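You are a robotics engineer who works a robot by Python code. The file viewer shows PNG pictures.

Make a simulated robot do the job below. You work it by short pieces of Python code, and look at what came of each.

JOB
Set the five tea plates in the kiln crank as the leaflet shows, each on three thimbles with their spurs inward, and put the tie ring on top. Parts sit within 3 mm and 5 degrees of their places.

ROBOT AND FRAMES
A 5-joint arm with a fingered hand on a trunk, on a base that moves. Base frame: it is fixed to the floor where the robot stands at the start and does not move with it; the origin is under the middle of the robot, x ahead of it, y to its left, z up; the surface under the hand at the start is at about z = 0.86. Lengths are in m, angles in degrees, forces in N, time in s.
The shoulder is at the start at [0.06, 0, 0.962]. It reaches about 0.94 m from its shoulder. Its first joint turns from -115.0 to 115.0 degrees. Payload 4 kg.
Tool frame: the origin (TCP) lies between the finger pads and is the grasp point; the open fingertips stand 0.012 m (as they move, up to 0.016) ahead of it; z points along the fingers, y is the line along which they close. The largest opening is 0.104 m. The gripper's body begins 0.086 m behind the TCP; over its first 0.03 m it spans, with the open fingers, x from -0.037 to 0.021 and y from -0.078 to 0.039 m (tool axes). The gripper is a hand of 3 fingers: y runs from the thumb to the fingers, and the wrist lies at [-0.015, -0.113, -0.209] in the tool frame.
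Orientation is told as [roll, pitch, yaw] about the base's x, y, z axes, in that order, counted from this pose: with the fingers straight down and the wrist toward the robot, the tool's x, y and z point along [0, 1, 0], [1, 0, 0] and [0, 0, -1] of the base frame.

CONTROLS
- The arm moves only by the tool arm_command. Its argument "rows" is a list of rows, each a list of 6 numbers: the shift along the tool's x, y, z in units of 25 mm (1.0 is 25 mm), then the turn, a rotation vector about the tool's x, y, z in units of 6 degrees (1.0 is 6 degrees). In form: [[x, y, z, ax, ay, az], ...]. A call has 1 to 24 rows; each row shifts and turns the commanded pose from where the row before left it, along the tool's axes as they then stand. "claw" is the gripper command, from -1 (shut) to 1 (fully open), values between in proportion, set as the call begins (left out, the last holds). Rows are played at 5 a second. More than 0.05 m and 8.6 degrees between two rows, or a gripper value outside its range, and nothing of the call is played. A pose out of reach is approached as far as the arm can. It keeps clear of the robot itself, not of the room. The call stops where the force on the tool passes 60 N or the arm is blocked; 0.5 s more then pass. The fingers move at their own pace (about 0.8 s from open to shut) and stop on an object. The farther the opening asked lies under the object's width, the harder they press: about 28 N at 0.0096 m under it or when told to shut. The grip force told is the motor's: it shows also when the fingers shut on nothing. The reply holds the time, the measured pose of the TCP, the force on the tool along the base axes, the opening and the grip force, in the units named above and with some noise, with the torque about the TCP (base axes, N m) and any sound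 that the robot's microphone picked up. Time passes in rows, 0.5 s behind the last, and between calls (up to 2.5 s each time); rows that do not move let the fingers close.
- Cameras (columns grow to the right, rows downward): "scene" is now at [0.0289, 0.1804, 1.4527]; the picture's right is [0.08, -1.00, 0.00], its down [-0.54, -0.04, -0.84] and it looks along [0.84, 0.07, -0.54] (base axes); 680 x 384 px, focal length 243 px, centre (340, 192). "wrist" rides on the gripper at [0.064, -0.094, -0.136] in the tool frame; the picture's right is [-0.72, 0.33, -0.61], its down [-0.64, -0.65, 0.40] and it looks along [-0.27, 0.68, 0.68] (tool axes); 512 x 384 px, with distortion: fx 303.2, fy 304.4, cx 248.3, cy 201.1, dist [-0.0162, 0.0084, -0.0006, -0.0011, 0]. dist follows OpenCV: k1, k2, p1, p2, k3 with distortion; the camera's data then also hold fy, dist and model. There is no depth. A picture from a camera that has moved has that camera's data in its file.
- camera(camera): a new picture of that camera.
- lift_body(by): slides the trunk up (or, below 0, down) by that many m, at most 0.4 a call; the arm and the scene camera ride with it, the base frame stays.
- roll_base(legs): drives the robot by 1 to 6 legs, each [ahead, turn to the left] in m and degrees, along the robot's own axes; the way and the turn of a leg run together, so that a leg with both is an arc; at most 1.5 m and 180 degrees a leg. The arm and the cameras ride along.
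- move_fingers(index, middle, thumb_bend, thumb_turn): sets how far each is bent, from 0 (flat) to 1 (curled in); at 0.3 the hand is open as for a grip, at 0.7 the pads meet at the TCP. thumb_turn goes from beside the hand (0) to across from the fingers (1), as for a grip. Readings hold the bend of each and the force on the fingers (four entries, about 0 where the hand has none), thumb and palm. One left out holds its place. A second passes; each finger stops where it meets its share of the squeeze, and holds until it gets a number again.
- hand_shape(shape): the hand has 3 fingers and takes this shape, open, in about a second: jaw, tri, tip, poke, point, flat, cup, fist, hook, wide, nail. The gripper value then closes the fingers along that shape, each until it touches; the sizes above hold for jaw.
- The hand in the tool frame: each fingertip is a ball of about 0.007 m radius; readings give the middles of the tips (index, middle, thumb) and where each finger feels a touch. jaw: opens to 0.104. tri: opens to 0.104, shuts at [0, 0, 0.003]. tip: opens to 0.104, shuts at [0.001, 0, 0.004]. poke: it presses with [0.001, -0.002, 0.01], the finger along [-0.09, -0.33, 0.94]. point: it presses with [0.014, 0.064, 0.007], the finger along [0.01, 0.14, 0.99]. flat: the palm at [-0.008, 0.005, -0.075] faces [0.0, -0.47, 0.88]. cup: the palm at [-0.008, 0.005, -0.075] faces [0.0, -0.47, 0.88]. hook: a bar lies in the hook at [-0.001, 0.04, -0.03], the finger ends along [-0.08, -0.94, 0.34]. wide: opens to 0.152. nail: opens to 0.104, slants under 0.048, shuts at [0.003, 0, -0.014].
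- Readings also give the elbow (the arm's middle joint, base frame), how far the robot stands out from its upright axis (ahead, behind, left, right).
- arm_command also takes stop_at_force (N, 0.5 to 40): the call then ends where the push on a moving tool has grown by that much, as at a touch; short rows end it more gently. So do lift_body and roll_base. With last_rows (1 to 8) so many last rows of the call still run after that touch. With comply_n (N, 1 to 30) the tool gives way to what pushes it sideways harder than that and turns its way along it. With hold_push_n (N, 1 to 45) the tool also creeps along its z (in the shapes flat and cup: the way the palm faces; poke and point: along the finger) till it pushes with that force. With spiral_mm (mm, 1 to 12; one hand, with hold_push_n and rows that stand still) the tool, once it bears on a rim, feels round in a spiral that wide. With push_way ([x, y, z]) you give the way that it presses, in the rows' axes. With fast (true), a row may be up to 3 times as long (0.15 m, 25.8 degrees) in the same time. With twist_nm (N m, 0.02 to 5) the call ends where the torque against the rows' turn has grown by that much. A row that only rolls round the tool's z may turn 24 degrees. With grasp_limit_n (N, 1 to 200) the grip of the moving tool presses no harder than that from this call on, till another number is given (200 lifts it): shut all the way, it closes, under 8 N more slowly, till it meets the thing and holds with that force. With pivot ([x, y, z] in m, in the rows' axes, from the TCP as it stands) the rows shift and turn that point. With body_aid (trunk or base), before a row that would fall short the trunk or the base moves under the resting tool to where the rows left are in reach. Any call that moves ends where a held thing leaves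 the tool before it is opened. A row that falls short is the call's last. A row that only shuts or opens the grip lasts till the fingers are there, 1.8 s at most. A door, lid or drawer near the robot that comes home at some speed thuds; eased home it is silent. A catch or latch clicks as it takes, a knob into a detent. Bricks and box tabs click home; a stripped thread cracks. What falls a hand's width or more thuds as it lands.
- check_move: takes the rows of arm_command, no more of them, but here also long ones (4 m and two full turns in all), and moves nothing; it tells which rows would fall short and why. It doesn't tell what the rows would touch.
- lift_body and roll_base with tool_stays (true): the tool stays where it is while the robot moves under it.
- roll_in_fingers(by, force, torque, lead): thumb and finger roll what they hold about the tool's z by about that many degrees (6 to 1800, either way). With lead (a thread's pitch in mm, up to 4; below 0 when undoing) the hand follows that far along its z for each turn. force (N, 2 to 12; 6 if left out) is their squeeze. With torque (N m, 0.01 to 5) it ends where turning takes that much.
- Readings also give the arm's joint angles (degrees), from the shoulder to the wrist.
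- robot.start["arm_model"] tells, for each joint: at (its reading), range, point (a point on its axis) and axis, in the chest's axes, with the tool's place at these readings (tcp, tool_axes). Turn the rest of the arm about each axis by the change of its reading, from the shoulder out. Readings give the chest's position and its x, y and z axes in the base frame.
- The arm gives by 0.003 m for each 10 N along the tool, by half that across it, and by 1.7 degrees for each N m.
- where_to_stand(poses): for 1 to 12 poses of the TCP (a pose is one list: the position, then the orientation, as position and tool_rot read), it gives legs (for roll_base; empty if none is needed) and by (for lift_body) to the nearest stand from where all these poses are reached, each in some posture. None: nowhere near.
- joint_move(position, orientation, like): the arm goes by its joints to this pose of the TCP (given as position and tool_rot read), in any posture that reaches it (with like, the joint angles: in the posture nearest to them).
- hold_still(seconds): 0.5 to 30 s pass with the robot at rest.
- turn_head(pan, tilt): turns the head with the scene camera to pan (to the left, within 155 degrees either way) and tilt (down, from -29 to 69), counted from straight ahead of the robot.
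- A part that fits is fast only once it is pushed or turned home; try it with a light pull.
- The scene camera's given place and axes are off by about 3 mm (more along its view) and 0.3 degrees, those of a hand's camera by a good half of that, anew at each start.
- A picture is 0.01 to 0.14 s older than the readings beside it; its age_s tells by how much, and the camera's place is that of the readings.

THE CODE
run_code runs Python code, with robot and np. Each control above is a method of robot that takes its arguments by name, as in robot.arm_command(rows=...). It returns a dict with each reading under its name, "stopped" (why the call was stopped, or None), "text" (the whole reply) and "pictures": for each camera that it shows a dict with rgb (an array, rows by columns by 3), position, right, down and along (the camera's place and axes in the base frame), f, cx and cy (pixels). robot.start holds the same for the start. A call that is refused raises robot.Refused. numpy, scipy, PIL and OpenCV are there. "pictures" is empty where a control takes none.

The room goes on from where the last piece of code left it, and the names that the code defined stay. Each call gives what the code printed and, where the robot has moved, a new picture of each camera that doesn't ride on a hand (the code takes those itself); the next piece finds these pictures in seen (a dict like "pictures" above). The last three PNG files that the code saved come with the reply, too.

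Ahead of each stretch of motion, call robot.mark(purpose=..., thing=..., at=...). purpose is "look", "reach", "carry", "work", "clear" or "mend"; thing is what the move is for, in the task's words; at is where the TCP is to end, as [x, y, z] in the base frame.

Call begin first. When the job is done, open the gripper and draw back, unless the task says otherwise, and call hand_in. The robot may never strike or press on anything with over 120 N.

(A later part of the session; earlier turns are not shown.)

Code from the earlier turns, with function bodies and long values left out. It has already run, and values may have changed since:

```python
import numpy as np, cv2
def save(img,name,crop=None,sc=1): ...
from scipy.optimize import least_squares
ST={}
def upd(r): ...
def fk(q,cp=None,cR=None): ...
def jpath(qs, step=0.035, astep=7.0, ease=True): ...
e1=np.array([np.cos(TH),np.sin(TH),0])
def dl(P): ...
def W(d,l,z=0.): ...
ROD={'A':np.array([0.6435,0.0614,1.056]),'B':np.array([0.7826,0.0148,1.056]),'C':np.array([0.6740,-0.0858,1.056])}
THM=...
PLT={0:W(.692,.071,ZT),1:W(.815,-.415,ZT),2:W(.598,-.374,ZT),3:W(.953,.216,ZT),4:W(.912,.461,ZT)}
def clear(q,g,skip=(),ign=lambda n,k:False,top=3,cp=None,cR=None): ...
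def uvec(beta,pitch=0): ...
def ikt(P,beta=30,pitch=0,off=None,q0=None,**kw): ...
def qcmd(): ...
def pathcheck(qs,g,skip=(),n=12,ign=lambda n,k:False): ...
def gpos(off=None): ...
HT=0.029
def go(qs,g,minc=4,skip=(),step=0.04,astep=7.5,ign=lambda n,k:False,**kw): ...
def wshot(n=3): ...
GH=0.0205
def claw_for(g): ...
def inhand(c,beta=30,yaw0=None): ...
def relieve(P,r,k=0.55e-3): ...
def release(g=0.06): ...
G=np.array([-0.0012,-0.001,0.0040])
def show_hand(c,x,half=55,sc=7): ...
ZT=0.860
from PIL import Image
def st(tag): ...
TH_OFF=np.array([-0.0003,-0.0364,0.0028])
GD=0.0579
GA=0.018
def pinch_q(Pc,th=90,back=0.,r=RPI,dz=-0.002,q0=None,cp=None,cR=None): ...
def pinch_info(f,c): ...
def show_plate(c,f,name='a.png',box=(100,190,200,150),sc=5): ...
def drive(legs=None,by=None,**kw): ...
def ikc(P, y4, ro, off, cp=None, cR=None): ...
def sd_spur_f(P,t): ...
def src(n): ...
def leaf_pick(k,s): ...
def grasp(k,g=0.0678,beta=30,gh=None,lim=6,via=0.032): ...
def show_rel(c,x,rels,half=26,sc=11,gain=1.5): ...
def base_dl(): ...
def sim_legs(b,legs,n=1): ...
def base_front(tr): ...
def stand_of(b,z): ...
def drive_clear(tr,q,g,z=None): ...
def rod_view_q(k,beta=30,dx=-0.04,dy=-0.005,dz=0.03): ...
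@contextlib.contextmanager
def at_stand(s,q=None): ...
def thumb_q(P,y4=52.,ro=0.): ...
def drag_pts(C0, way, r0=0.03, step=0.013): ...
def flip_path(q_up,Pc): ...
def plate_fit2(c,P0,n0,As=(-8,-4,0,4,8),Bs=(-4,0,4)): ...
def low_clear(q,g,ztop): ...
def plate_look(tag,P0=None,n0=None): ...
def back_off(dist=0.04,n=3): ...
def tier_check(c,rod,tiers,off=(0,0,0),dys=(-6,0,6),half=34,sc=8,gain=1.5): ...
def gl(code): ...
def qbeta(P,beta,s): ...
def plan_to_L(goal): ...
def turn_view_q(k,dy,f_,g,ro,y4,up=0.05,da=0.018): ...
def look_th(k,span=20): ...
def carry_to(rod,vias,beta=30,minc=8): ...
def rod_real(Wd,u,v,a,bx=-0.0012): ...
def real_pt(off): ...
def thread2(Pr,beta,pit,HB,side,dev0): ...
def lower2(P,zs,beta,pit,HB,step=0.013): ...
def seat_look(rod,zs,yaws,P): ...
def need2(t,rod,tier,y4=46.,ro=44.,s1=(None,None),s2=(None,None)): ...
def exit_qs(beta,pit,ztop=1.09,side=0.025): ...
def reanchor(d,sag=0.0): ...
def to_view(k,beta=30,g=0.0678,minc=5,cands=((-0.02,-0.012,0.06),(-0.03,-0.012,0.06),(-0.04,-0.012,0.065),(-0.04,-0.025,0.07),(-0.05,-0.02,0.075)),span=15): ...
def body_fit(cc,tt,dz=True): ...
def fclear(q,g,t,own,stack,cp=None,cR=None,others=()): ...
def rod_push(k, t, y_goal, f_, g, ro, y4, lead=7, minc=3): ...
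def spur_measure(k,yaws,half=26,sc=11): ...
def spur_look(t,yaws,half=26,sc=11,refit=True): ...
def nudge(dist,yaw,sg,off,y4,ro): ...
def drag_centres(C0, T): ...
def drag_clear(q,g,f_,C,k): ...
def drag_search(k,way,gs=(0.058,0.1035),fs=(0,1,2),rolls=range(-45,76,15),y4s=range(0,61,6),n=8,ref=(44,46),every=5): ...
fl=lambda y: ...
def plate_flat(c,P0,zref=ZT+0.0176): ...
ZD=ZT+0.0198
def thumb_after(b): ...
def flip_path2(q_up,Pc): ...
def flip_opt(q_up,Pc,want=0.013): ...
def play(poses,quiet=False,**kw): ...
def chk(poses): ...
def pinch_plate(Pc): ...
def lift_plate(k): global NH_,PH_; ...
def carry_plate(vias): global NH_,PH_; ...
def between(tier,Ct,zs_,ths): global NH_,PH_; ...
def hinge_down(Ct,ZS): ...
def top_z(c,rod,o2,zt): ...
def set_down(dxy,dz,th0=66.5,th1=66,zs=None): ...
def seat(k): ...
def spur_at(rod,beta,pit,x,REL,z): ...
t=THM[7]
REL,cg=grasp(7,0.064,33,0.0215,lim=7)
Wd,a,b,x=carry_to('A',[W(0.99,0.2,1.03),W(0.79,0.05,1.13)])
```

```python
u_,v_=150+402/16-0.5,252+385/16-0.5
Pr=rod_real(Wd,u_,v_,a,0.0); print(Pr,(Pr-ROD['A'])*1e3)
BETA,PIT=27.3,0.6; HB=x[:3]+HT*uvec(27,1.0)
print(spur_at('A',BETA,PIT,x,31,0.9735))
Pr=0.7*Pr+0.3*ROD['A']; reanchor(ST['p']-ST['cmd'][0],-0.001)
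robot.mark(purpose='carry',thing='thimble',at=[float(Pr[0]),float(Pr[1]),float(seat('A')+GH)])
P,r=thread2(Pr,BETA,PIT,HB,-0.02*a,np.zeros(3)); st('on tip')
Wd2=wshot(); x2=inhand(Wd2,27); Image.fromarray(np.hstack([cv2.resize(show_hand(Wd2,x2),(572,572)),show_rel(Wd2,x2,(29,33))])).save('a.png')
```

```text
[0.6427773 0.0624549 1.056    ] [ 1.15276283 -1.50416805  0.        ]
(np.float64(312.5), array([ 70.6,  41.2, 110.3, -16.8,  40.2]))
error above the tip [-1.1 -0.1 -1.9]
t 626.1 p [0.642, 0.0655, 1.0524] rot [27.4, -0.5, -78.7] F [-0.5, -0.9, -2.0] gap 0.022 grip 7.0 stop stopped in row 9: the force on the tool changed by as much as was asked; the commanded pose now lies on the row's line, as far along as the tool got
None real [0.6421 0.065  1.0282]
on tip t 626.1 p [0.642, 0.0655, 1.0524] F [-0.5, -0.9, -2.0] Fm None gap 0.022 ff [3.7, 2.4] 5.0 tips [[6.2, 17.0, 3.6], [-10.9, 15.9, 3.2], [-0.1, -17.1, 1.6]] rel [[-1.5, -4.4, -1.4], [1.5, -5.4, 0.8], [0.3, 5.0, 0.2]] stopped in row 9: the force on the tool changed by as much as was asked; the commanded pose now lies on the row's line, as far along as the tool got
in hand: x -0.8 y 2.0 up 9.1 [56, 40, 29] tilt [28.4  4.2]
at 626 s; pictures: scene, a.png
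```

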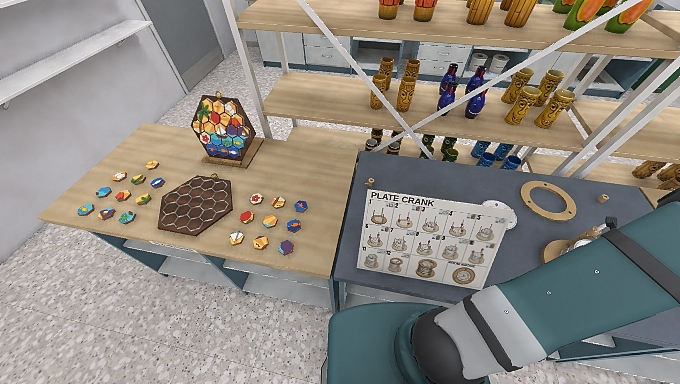

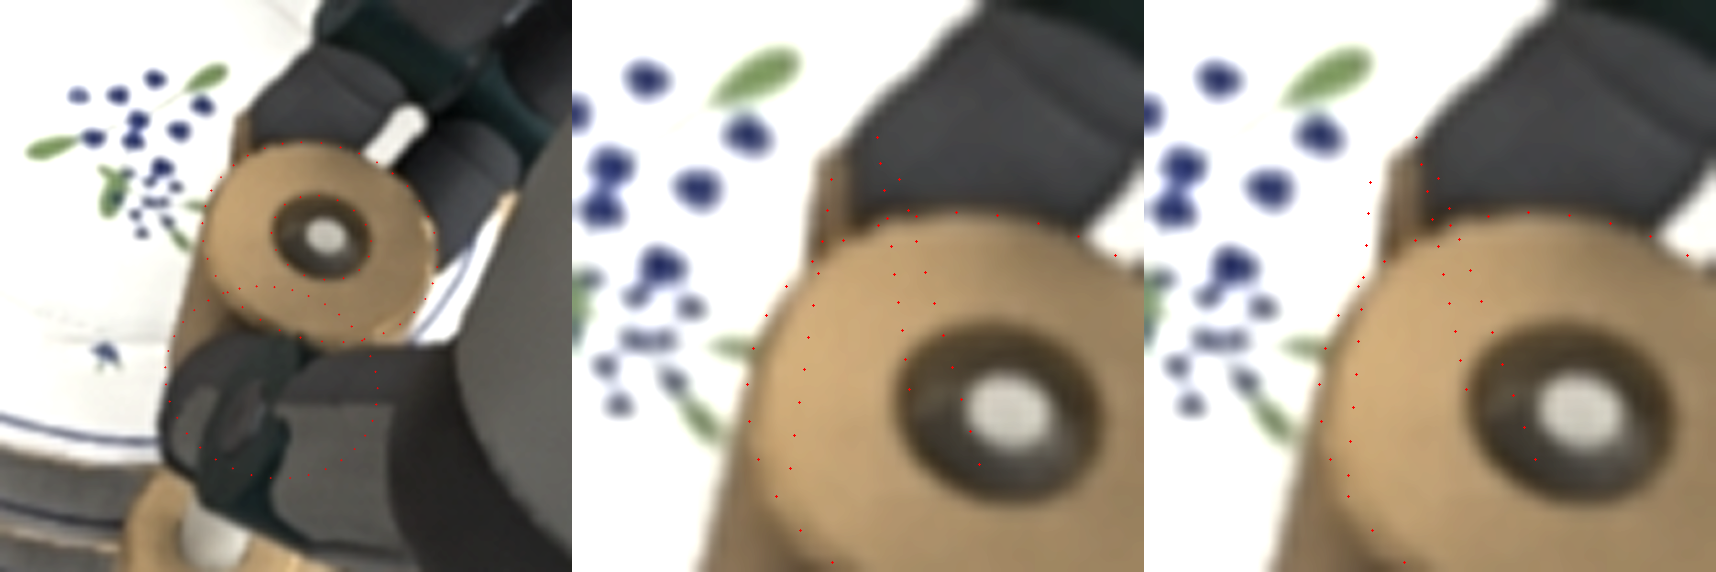

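```python
r=upd(robot.hold_still(seconds=0.5)); print(r.get('mean force'),r['wrist_force'],real_pt(HB),gpos(HB),P,ST['r']['wrist_torque'] if 'wrist_torque' in ST['r'] else '')
```

```text
[-0.6, -1.32, -1.13] [0.2, -0.9, -1.3] [0.64222907 0.06511865 1.02848221] [0.64330038 0.06298973 1.02491809] [0.64330038 0.06298973 1.05791809]
at 627 s; pictures: scene
```

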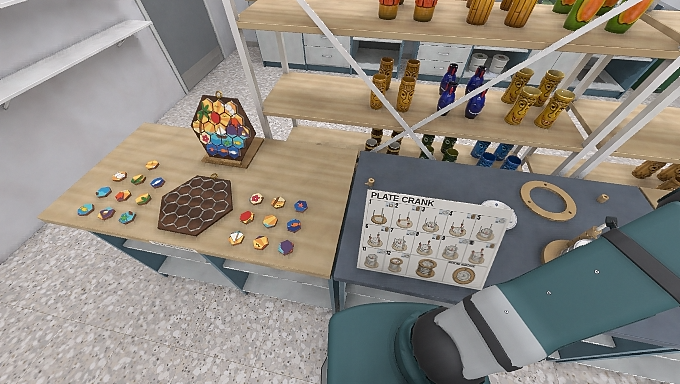

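```python
P=relieve(P,r); zs=seat('A')
r=lower2(P,zs,BETA,PIT,HB); st('seated')
c,tf=spur_look(np.r_[ROD['A'][:2],0.973,-48.],(-52,-48,-44))
```

```text
t 629.2 p [0.6416, 0.0643, 0.9973] rot [27.4, -0.5, -78.6] F [0.2, -0.4, 0.2] gap 0.0226 grip 7.4 stop stopped in row 5: the force on the tool changed by as much as was asked; the commanded pose now lies on the row's line, as far along as the tool got
bottom at [0.6429 0.0621 0.9731] [0.6417 0.0638 0.9731] seat 0.9734999999999999
seated t 629.2 p [0.6416, 0.0643, 0.9973] F [0.2, -0.4, 0.2] Fm None gap 0.0226 ff [3.7, 2.0] 5.3 tips [[6.2, 17.0, 3.6], [-10.9, 15.9, 3.2], [1.1, -17.8, 2.3]] rel [[-0.8, -4.9, -0.7], [1.8, -5.1, 0.7], [-1.5, 6.2, -0.6]] stopped in row 5: the force on the tool changed by as much as was asked; the commanded pose now lies on the row's line, as far along as the tool got
offset [ 0.6 -0.5  0.3] yaw fit -47.4 dev [-1.2  1.6 -0. ]
at 629 s; pictures: scene, a.png
```

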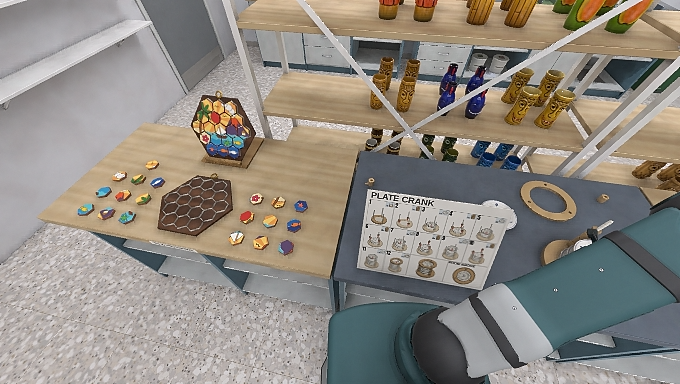

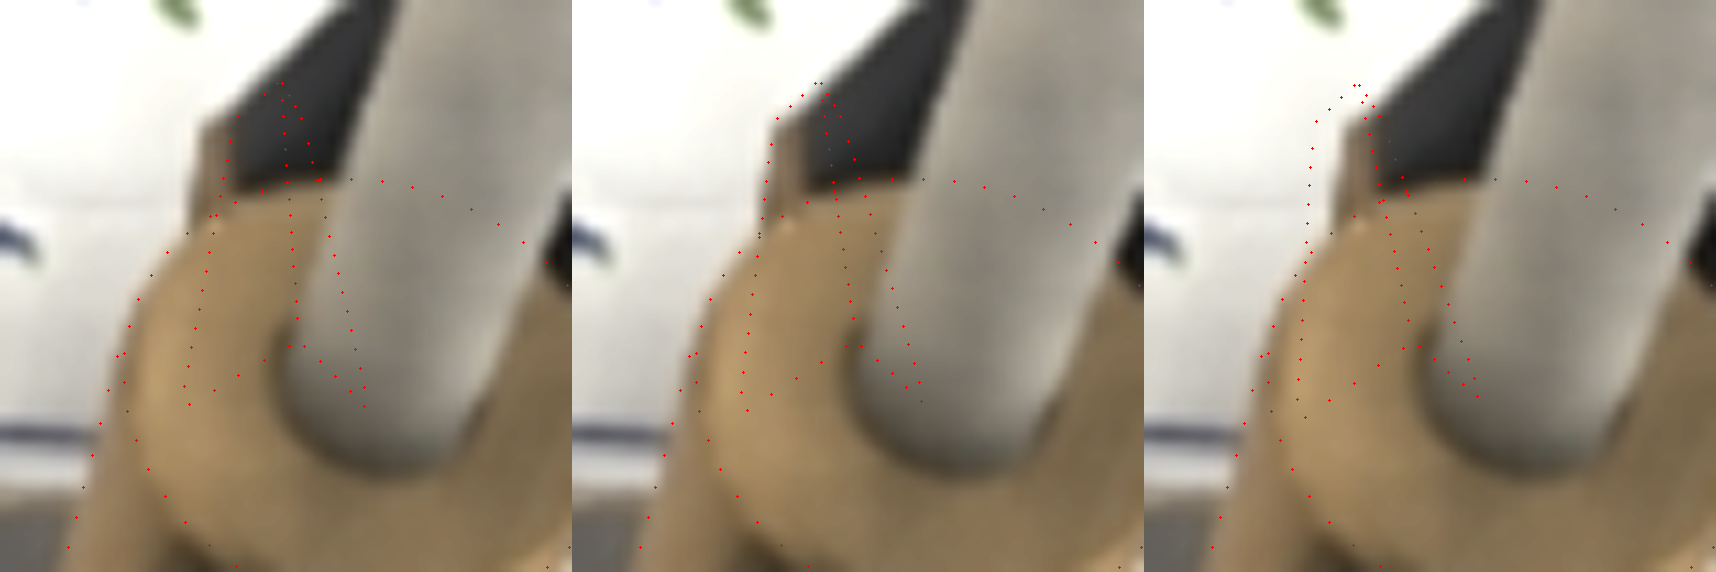

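```python
THM[7]=np.r_[ROD['A'][:2],0.973,-48.]
robot.mark(purpose='clear',thing='thimble',at=list(map(float,gpos()+[0,0,0.2])))
release(GD); c,tf=spur_look(THM[7],(-52,-48,-44))
way2=[W(0.70,0.072),W(0.535,0.065)]
T=drag_pts(PLT[4],way2)
for z in (1.2386,1.27,1.30):
  for sd in (0.066,):
    s=stand_of((sd-0.06,0.04,0),z)
    with at_stand(s):
        out=[]
        for y4_ in (52,58,64):
            q=ikc(T[0],y4_,0,TH_OFF); out.append(None if q is None else (y4_,q.round(0).tolist(),drag_clear(q,GD,2,PLT[4],4)))
        print(z,sd,out)
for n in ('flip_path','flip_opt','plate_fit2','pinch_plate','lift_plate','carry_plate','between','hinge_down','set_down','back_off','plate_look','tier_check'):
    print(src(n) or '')
```

```text
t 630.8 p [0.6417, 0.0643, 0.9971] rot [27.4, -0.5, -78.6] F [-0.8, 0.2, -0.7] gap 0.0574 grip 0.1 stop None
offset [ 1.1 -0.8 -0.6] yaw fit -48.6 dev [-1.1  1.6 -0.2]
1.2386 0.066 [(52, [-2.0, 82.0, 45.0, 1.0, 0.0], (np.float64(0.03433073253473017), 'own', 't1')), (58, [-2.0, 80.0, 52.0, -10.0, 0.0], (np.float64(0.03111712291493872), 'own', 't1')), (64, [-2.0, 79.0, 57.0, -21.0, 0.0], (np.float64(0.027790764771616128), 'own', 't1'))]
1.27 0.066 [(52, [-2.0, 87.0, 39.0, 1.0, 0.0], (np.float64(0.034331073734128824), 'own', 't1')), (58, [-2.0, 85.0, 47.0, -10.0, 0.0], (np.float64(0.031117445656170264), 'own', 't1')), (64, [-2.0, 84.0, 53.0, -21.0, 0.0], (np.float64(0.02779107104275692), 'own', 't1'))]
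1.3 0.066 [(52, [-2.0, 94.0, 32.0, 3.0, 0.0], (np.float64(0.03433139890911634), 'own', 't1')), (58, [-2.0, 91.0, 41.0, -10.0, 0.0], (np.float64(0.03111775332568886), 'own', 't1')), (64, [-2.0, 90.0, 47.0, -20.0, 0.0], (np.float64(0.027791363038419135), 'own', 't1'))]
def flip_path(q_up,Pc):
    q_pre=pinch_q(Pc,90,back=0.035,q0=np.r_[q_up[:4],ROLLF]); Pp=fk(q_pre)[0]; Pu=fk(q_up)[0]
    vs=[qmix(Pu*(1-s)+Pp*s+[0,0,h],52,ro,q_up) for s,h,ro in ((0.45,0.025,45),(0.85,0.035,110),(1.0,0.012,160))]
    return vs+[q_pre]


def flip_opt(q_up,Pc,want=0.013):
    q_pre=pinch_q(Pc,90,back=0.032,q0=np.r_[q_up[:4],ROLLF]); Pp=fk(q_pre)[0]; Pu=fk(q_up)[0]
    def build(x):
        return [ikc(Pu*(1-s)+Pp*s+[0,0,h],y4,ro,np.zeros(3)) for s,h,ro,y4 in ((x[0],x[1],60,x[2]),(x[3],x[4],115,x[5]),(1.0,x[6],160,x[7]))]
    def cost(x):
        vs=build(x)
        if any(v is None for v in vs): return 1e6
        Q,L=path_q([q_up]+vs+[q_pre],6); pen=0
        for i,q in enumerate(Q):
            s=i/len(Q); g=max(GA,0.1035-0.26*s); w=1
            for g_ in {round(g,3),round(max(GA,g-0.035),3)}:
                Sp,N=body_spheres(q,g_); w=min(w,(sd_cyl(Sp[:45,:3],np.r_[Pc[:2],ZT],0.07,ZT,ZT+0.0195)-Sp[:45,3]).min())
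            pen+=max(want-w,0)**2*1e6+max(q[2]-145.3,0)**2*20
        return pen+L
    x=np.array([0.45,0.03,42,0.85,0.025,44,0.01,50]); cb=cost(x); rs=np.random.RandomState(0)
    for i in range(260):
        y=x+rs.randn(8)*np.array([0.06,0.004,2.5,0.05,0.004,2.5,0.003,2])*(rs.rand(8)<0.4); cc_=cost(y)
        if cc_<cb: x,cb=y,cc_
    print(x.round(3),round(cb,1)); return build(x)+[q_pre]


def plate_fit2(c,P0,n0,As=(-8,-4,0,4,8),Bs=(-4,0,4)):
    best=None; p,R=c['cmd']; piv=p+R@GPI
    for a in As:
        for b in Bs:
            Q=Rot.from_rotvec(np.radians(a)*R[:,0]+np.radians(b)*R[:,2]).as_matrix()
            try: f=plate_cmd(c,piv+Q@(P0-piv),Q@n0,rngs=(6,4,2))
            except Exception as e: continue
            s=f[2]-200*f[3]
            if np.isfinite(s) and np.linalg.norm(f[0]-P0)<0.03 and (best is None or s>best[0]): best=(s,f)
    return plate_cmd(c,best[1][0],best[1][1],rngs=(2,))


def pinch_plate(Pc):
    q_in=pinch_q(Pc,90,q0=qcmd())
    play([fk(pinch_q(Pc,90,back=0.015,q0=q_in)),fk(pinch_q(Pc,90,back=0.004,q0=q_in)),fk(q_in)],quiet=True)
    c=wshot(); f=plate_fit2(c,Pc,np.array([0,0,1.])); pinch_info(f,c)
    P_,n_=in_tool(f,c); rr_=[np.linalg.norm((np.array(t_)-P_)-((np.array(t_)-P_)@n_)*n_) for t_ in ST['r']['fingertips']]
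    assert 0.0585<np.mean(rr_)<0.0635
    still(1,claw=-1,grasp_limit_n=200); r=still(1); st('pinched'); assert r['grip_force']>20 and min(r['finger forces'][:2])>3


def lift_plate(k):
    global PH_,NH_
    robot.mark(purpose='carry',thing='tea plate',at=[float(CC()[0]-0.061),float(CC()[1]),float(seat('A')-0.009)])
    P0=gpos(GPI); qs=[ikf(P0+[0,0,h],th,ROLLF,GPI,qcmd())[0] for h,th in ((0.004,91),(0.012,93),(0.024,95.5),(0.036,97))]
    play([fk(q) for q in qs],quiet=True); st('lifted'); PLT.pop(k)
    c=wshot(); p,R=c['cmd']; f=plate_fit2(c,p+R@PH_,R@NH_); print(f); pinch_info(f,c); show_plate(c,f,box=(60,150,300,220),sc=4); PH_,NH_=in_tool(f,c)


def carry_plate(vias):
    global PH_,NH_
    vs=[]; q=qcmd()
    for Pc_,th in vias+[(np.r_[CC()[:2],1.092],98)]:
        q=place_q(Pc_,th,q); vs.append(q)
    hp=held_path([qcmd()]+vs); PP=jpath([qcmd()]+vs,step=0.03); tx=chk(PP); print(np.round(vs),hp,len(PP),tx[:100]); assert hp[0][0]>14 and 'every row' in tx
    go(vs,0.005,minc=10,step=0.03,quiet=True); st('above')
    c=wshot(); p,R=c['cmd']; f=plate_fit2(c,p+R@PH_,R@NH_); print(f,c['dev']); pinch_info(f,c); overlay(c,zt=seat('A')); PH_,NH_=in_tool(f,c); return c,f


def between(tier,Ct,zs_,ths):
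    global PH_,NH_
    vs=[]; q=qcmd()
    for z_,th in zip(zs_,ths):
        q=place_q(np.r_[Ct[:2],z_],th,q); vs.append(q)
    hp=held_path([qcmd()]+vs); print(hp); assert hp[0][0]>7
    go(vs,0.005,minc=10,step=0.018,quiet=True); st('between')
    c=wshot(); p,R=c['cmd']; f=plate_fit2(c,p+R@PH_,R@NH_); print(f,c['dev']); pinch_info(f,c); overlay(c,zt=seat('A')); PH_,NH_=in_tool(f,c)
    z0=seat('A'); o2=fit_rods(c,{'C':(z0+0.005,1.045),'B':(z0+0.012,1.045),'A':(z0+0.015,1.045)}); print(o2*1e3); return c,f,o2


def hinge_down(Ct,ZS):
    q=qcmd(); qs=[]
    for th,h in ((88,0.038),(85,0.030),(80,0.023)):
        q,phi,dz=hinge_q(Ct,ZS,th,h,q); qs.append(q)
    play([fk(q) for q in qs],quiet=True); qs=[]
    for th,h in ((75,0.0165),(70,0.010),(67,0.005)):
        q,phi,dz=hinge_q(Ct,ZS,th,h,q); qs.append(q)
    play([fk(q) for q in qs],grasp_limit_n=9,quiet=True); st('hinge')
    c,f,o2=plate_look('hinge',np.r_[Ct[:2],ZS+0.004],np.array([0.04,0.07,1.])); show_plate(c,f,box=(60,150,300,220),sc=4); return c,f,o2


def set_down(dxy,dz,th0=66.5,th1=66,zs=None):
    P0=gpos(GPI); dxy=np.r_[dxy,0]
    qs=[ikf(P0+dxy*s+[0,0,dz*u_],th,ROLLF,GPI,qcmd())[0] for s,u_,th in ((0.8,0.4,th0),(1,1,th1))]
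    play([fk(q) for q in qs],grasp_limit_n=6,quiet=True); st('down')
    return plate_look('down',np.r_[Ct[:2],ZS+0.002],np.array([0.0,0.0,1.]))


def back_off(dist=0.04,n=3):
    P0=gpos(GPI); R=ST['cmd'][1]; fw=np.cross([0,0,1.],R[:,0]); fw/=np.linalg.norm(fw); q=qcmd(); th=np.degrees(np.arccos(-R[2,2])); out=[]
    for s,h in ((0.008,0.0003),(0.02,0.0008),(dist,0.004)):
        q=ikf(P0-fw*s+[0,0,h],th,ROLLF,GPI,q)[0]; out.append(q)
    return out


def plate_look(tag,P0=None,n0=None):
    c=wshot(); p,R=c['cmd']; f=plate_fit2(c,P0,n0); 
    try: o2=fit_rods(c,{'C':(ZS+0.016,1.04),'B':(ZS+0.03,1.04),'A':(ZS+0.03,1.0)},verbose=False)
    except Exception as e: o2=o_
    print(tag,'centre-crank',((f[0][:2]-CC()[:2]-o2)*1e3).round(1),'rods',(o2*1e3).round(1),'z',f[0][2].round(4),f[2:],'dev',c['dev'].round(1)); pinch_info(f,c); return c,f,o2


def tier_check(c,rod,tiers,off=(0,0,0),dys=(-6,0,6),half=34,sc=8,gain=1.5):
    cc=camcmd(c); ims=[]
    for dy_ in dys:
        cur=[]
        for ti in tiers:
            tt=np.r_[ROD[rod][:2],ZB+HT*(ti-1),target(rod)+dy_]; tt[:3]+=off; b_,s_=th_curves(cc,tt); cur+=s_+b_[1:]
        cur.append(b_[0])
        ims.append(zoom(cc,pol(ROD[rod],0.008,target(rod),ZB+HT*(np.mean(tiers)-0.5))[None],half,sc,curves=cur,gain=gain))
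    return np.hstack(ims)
at 631 s; pictures: scene, a.png
```

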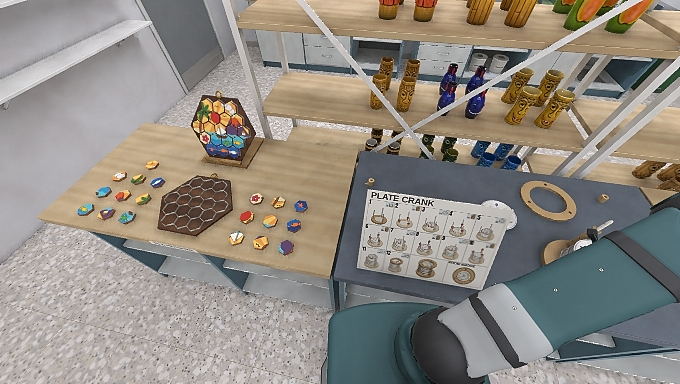

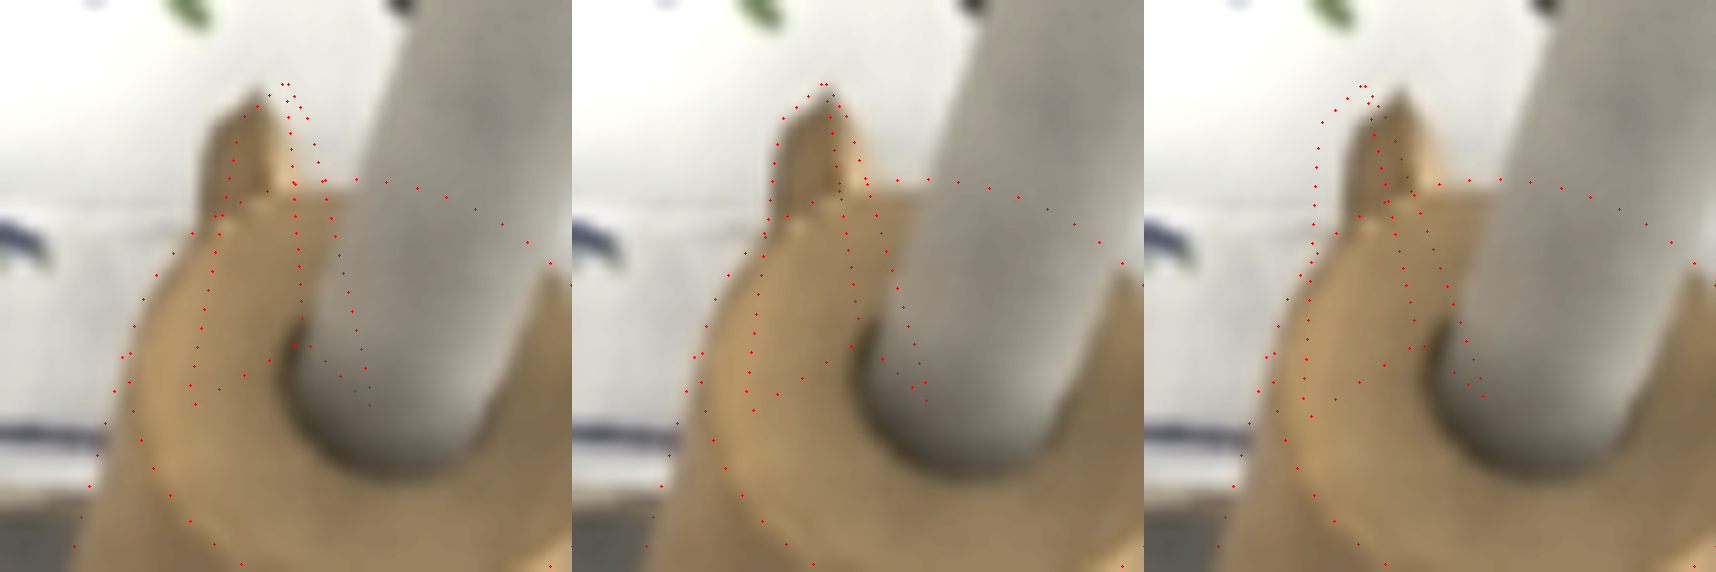

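```python
THM[7][3]=-48.4
qs=exit_qs(BETA,PIT,1.14); go(qs,GD,minc=6,quiet=True)
r=drive(by=1.30-ST['cp'][2]); print(ST['q'],ST['p'])
# test the pinch postures for self-collision at several headings (nothing moves)
Pc=W(0.535,0.065,ZT+0.0176)
for hd in (0,30,45,58):
    s=stand_of((0.066-0.06*np.cos(np.radians(hd)),0.04-0.06*np.sin(np.radians(hd)),hd),1.30)
    with at_stand(s):
        tp=W(0.535-0.043,0.064,ZD); q_up=thumb_q(tp+[0,0,0.03]); ST['q']=q_up; ST['cmd']=fk(q_up)
        vs=flip_path(q_up,Pc); qq=[thumb_q(tp),q_up]+vs+[pinch_q(Pc,90,q0=vs[-1])]
    ps=jpath([qcmd(),np.r_[qq[0][0],qcmd()[1:]]]+qq,step=0.12,astep=22,ease=False); print(hd,len(ps),np.round(qq[-1]),chk(ps)[:300])
```

```text
clear [(8.9, 'sp7', 'i0'), (13.9, 'th7', 't0'), (18.3, 'pl3', 'm0'), (18.7, 'rodA', 'i2')]
base [0.1517, 0.4696, 23.1] shoulder [0.301 0.44  1.298] dev [-1.5  0.9  0.5] None
[ 72.8  21.4 112.4   0.7  40.4] [0.6159 0.0593 1.2043]
0 18 [ -3.  82. 128. -84. 172.] every row is in reach
fingertips at the last pose, as now bent (base frame): [[0.583, 0.661, 0.842], [0.573, 0.674, 0.84], [0.574, 0.672, 0.912]]
30 16 [ 27.  82. 128. -84. 172.] every row is in reach
fingertips at the last pose, as now bent (base frame): [[0.615, 0.45, 0.841], [0.614, 0.467, 0.839], [0.613, 0.464, 0.912]]
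45 14 [ 42.  82. 128. -84. 172.] every row is in reach
fingertips at the last pose, as now bent (base frame): [[0.589, 0.346, 0.841], [0.592, 0.362, 0.839], [0.591, 0.36, 0.912]]
58 13 [ 55.  82. 128. -84. 172.] every row is in reach
fingertips at the last pose, as now bent (base frame): [[0.546, 0.263, 0.841], [0.552, 0.279, 0.839], [0.551, 0.277, 0.911]]
at 634 s; pictures: scene
```

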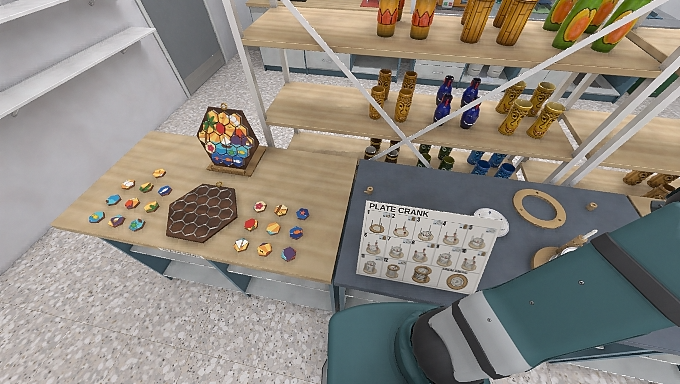

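```python
b0=base_dl()
def sh_of(b): return np.array([b[0]+0.06*np.cos(np.radians(b[2])),b[1]+0.06*np.sin(np.radians(b[2]))])
for s1 in (-0.10,-0.14,-0.18):
    fn=lambda y:[[s1,float(y[0])],[float(y[1]),0.]]
    sol=least_squares(lambda y:sh_of(sim_legs(b0,fn(y))[-1])-[0.066,0.04],[55.,-0.35],x_scale=[10,0.1]).x
    legs=fn(sol); tr=sim_legs(b0,legs); print(np.round(legs,3),tr[-1].round(3),'front',round(base_front(tr),3),drive_clear(tr,qcmd(),GD))
print(ST['r'].get('robot extent') , [k for k in ST['r']])
```

```text
[[-0.1   60.43 ]
 [-0.403  0.   ]] [ 4.700e-02 -1.700e-02  7.173e+01] front 0.537 (68.0, 'leaflet', 't0')
[[-0.14  63.38 ]
 [-0.369  0.   ]] [ 5.000e-02 -1.800e-02  7.468e+01] front 0.535 (67.2, 'leaflet', 'm0')
[[-0.18  66.582]
 [-0.336  0.   ]] [ 5.3000e-02 -1.9000e-02  7.7882e+01] front 0.533 (62.8, 'leaflet', 'm0')
None ['stopped', 'text', 't', 'position', 'tool_rot', 'wrist_force', 'ft_torque', 'finger_gap', 'grip_force', 'shape', 'bend', 'finger forces', 'fingertips', 'joint angles', 'elbow', 'trunk travel left (down, up)', 'robot x, y, heading', 'stands out', 'chest position', 'chest axes', 'head pan, tilt', 'pictures']
at 634 s; pictures: none, as the robot has not moved
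```

```python
fn=lambda y:[[-0.14,float(y[0])],[float(y[1]),float(62-b0[2]-y[0])]]
sol=least_squares(lambda y:sh_of(sim_legs(b0,fn(y))[-1])-[0.064,0.04],[65.,-0.35],x_scale=[10,0.1]).x
legs=fn(sol); tr=sim_legs(b0,legs); print(np.round(legs,3),tr[-1].round(3),'front',round(base_front(tr),4),drive_clear(tr,qcmd(),GD),ST['r']['stands out'])
assert base_front(tr)<0.537
robot.mark(purpose='reach',thing='tea plate',at=list(map(float,PLT[4]+[0,0,0.02])))
r=drive(legs); print(base_dl())
```

```text
[[ -0.14   69.286]
 [ -0.368 -18.586]] [ 3.6e-02 -1.3e-02  6.2e+01] front 0.5352 (67.9, 'leaflet', 't0') [0.304, 0.286, 0.326, 0.621]
base [0.03, -0.0083, 72.1] shoulder [0.055 0.038 1.299] dev [-1.4  1.8  1. ] None
[ 2.80e-02 -1.40e-02  6.03e+01]
at 639 s; pictures: scene
```

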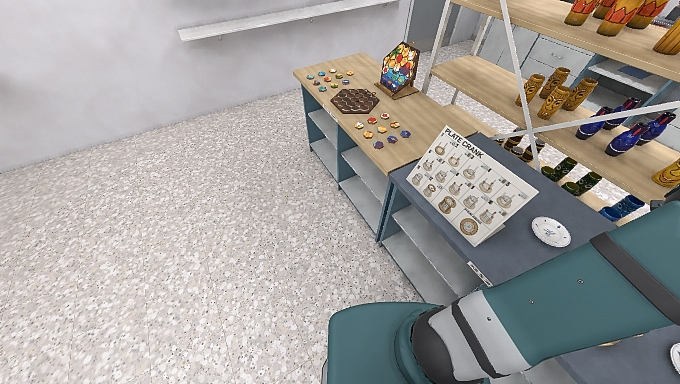

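```python
reanchor(ST['p']-ST['cmd'][0],-0.001)
T=drag_pts(PLT[4],way2); y4=55.
Q=[thumb_q(p_,y4) for p_ in T]; print(Q[0].round(1),Q[-1].round(1)); Cs=drag_centres(PLT[4],T)
print(min(drag_clear(q,GD,2,c_,4) for q,c_ in zip(Q,Cs)))
qv=thumb_q(T[0]+[0,0,0.06]-0.025*e1,y4)
robot.mark(purpose='reach',thing='tea plate',at=list(map(float,fk(Q[0])[0])))
go([thumb_q(W(0.68,0.05,1.12),y4,15),qv],GD,minc=8,quiet=True,claw=claw_for(GD)); st('view')
c=wshot(4); Pp,cc=plate_flat(c,PLT[4]); save(c['rgb'],'w.png',sc=2); print((ST['p']-ST['cmd'][0])*1e3)
```

```text
[58.2 96.3 27.5  1.2  0. ] [ 59.1  64.1 125.5 -64.6   0. ]
(np.float64(0.014477910090499183), 'own', 't1')
clear [(18.7, 'leaflet', 'cam'), (54.7, 'pl4', 't0'), (72.7, 'table', 't0'), (89.8, 'rodA', 'wrist')]
view t 642.3 p [0.8145, 0.2567, 0.9551] F [-0.1, -0.4, 0.0] Fm None gap 0.0574 ff [0.0, 0.0] 0.0 tips [[6.2, 36.3, 4.7], [-10.5, 35.8, 3.6], [0.3, -35.8, 3.5]] rel [None, None, None] None
plate [0.834  0.2619 0.8776] [0.87  0.086 0.878] 89 0.12 free fit [0.8334 0.2617 0.8785]
[ 0.48387515 -0.81375692  1.4713907 ]
at 642 s; pictures: scene, w.png
```

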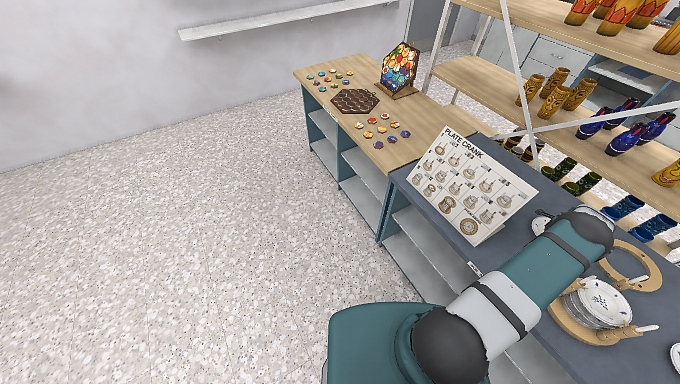

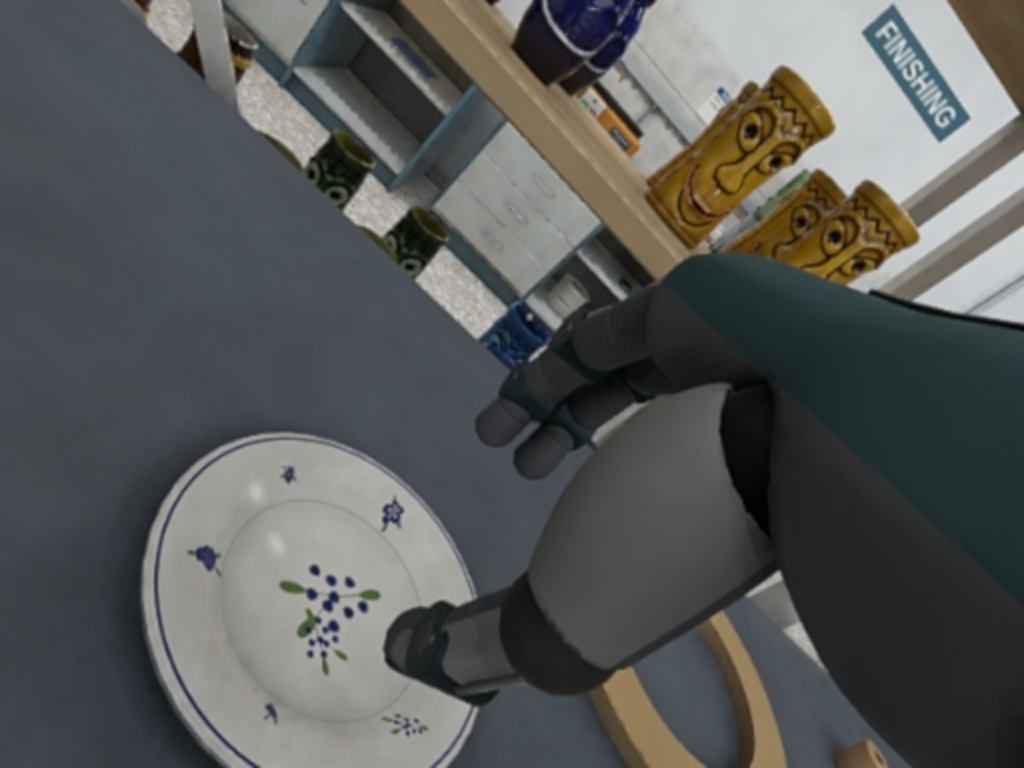

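```python
PLT[4]=np.r_[Pp[:2],ZT]; reanchor(ST['p']-ST['cmd'][0],0.0)
T=[p_+[0,0,-0.0005] for p_ in drag_pts(PLT[4],way2)]; Cs=drag_centres(PLT[4],T); Y4=np.interp(np.arange(len(T)),[0,6],[55,52])
Q=[thumb_q(p_,y_) for p_,y_ in zip(T,Y4)]; print(len(Q),min(clear(q,GD,skip=('pl4','table'))[0] for q in Q))
robot.mark(purpose='carry',thing='tea plate',at=list(map(float,fk(Q[-1])[0])))
r=play(jpath([qcmd(),thumb_q(T[0]+[0,0,0.025],55),thumb_q(T[0]+[0,0,0.005],55)],step=0.02),quiet=True)
e=real_pt(TH_OFF)-gpos(TH_OFF); print('err',(e*1e3).round(1)); reanchor(np.r_[0,0,e[2]*0.8])
r=play([fk(q) for q in Q[:9]]); st('leg 1'); e=real_pt(TH_OFF)-T[8]; print((e*1e3).round(1))
```

```text
29 (24.4, 'leaflet', 'cam')
err [ 0.1  1.6 -1.7]
t 646.1 p [0.746, 0.2345, 0.8923] rot [0.0, -15.3, 13.7] F [0.6, -0.1, 1.5] gap 0.0589 grip 0.1 stop None
leg 1 t 646.1 p [0.746, 0.2345, 0.8923] F [0.6, -0.1, 1.5] Fm None gap 0.0589 ff [0.1, 0.0] 1.1 tips [[6.2, 36.3, 4.7], [-10.5, 35.8, 3.6], [-0.5, -36.6, 2.8]] rel [None, None, [4.5, -4.7, 8.7]] None
[1.3 0.4 0.7]
at 646 s; pictures: scene
```

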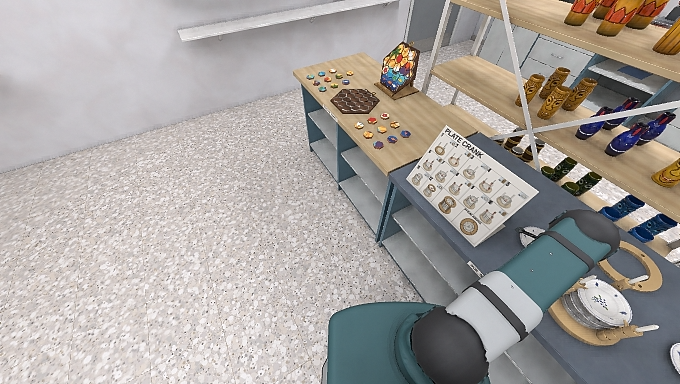

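```python
reanchor(np.r_[0,0,e[2]*0.5])
r=play([fk(q) for q in Q[9:24]]); st('leg 2'); e=real_pt(TH_OFF)-T[23]; print((e*1e3).round(1))
c=wshot(4); Pp,cc=plate_flat(c,Cs[23]); save(c['rgb'],'w.png',sc=2); print(dl(Cs[23]), dl(real_pt(TH_OFF)))
```

```text
t 649.6 p [0.5647, 0.186, 0.8906] rot [0.1, -15.0, 13.2] F [0.0, -0.4, 0.7] gap 0.0573 grip 0.0 stop None
leg 2 t 649.6 p [0.5647, 0.186, 0.8906] F [0.0, -0.4, 0.7] Fm None gap 0.0573 ff [0.0, 0.0] 1.1 tips [[6.2, 36.3, 4.7], [-10.5, 35.8, 3.6], [-1.1, -37.2, 2.2]] rel [None, None, [3.2, -4.6, 7.3]] None
[ 0.8  0.4 -0.8]
plate [0.5695 0.1879 0.8776] [0.596 0.067 0.878] 85 0.11 free fit [0.5707 0.1882 0.8761]
[0.599 0.067 0.86 ] [0.556 0.065 0.878]
at 650 s; pictures: scene, w.png
```

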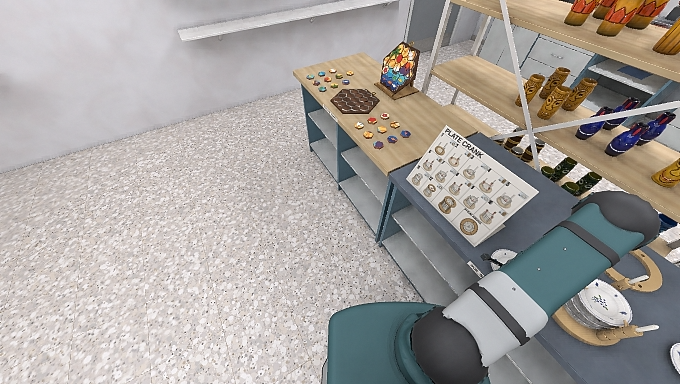

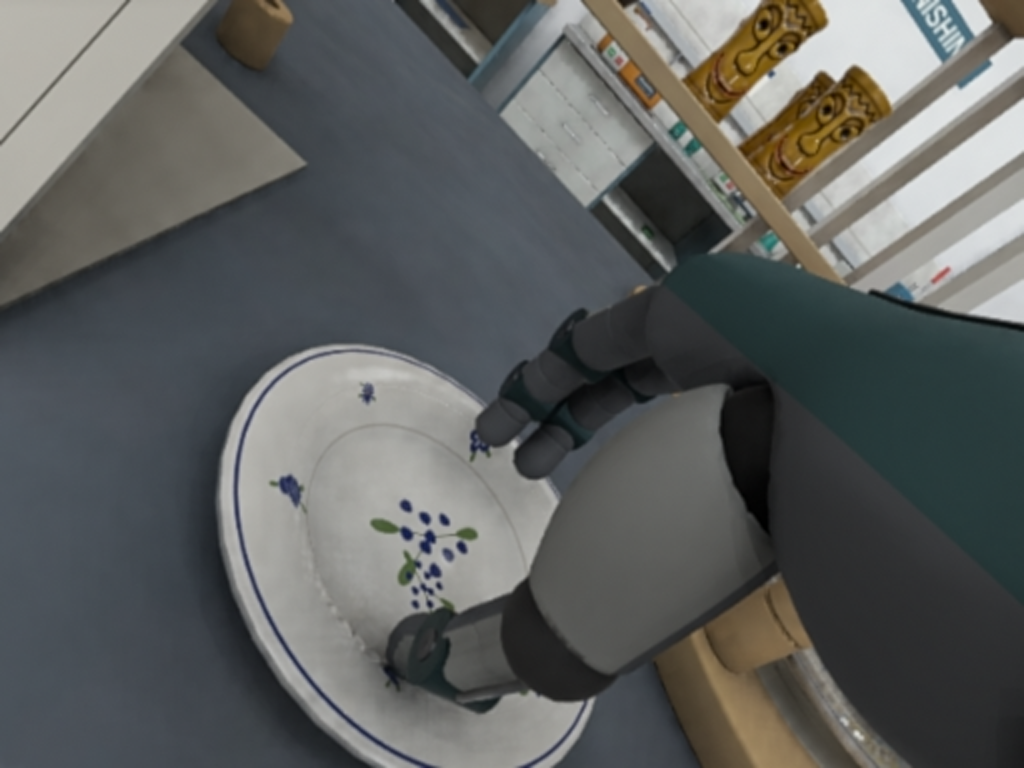

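```python
Qe=[thumb_q(p_+0.003*e1*s+[0,0,0.0003]) for p_,s in zip(T[24:],np.linspace(0.2,1,len(T)-24))]
tp=T[-1]+0.003*e1
q_up=thumb_q(tp+0.008*e1+[0,0,0.03])
r=play([fk(q) for q in Qe+[Qe[-1],thumb_q(tp+0.005*e1+[0,0,0.006]),q_up]]); st('up')
c=wshot(4); Pp,cc=plate_flat(c,W(0.535,0.065,ZT)); save(c['rgb'],'w.png',sc=2); print((ST['p']-ST['cmd'][0])*1e3)
```

```text
t 651.8 p [0.511, 0.1745, 0.9189] rot [0.1, -15.0, 13.2] F [0.1, 0.2, -0.2] gap 0.0565 grip 0.2 stop None
up t 651.8 p [0.511, 0.1745, 0.9189] F [0.1, 0.2, -0.2] Fm None gap 0.0565 ff [0.0, 0.1] 0.0 tips [[6.2, 36.3, 4.7], [-10.5, 35.8, 3.6], [0.0, -37.5, 3.6]] rel [None, None, None] None
plate [0.511  0.1733 0.8776] [0.536 0.065 0.878] 86 0.0 free fit [0.5119 0.1735 0.8763]
[-1.94022533  1.67584693 -2.47455342]
at 652 s; pictures: scene, w.png
```

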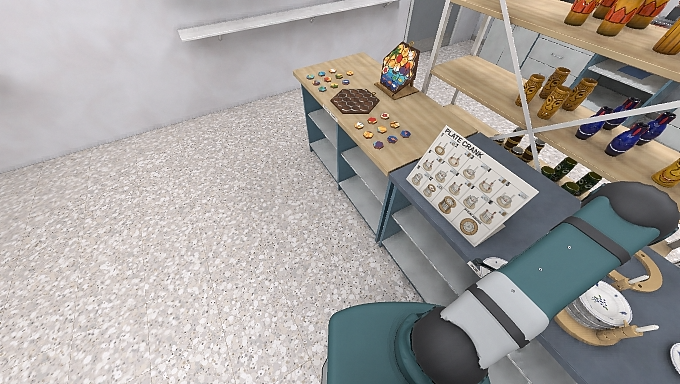

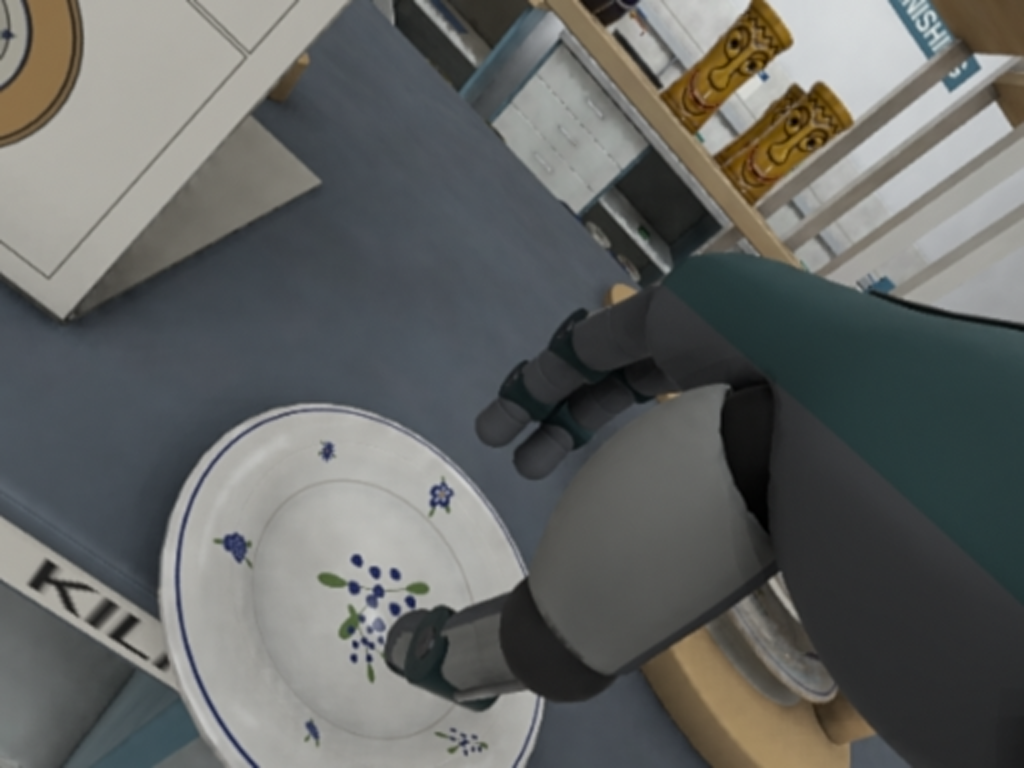

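```python
PLT[4]=np.r_[Pp[:2],ZT]; Pc=Pp.copy(); reanchor(ST['p']-ST['cmd'][0],-0.001)
q0=qcmd(); vs=flip_path(q0,Pc); print(np.round([q0]+vs))
print(GA,pathcheck([q0]+vs,GD),pathcheck([q0]+vs,GA))
ps=jpath([q0]+vs,step=0.05,astep=16); print(len(ps),chk(ps)[:200])
```

```text
[[ 59.  58. 127. -56.   0.]
 [ 62.  60. 134. -67.  45.]
 [ 62.  72. 137. -81. 110.]
 [ 58.  81. 133. -86. 160.]
 [ 57.  83. 131. -88. 172.]]
0.018 [(8.2, 'pl4', 'm0'), (38.1, 'table', 'm0'), (98.4, 'sp8', 'm2'), (98.5, 'sp7', 'm2')] [(15.6, 'pl4', 'i0'), (45.6, 'table', 't0'), (101.7, 'sp7', 'm2'), (102.8, 'sp8', 'm2')]
12 every row is in reach
fingertips at the last pose, as now bent (base frame): [[0.427, 0.13, 0.841], [0.42, 0.145, 0.839], [0.421, 0.143, 0.912]]
at 652 s; pictures: scene
```

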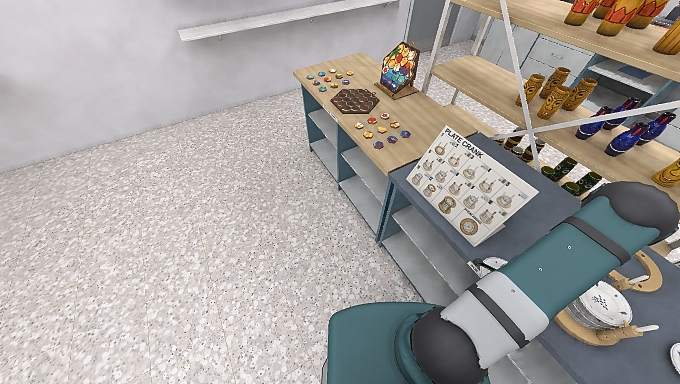

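```python
robot.mark(purpose='reach',thing='tea plate',at=list(map(float,fk(pinch_q(Pc,90,q0=vs[-1]))[0])))
r=play(ps+[ps[-1]],fast=True,claw=claw_for(GA)); st('flipped'); print((ST['p']-ST['cmd'][0])*1e3)
c=wshot(); f=plate_fit2(c,Pc-np.r_[(ST['p']-ST['cmd'][0])],np.array([0,0,1.])); print(f,c['dev']); pinch_info(f,c); show_plate(c,f,box=(60,150,300,220),sc=4)
```

```text
t 654.7 p [0.4198, 0.1369, 0.8758] rot [91.3, 83.3, -69.0] F [0.3, 0.3, 1.0] gap 0.0171 grip 0.1 stop None
flipped t 654.7 p [0.4198, 0.1369, 0.8758] F [0.3, 0.3, 1.0] Fm None gap 0.0171 ff [0.0, 0.0] 0.0 tips [[5.7, 15.4, 4.0], [-11.2, 15.4, 3.8], [0.4, -17.6, 2.9]] rel [None, None, None] None
[ 1.14830888 -0.79187323  0.05781821]
(array([0.51003679, 0.1718487 , 0.87503814]), array([0.00189715, 0.00706858, 0.99997322]), 90, 0.001) [-0.46231155  1.07691649 -2.16999397]
plate in tool [-0.8  0.6 97.6] n [ 0.113 -0.994  0.004] tips (r,h) [(93.9, -14.4), (94.1, -16.3), (94.7, 17.8)] tilt 0.4 [0.002 0.007 1.   ]
at 655 s; pictures: scene, a.png
```

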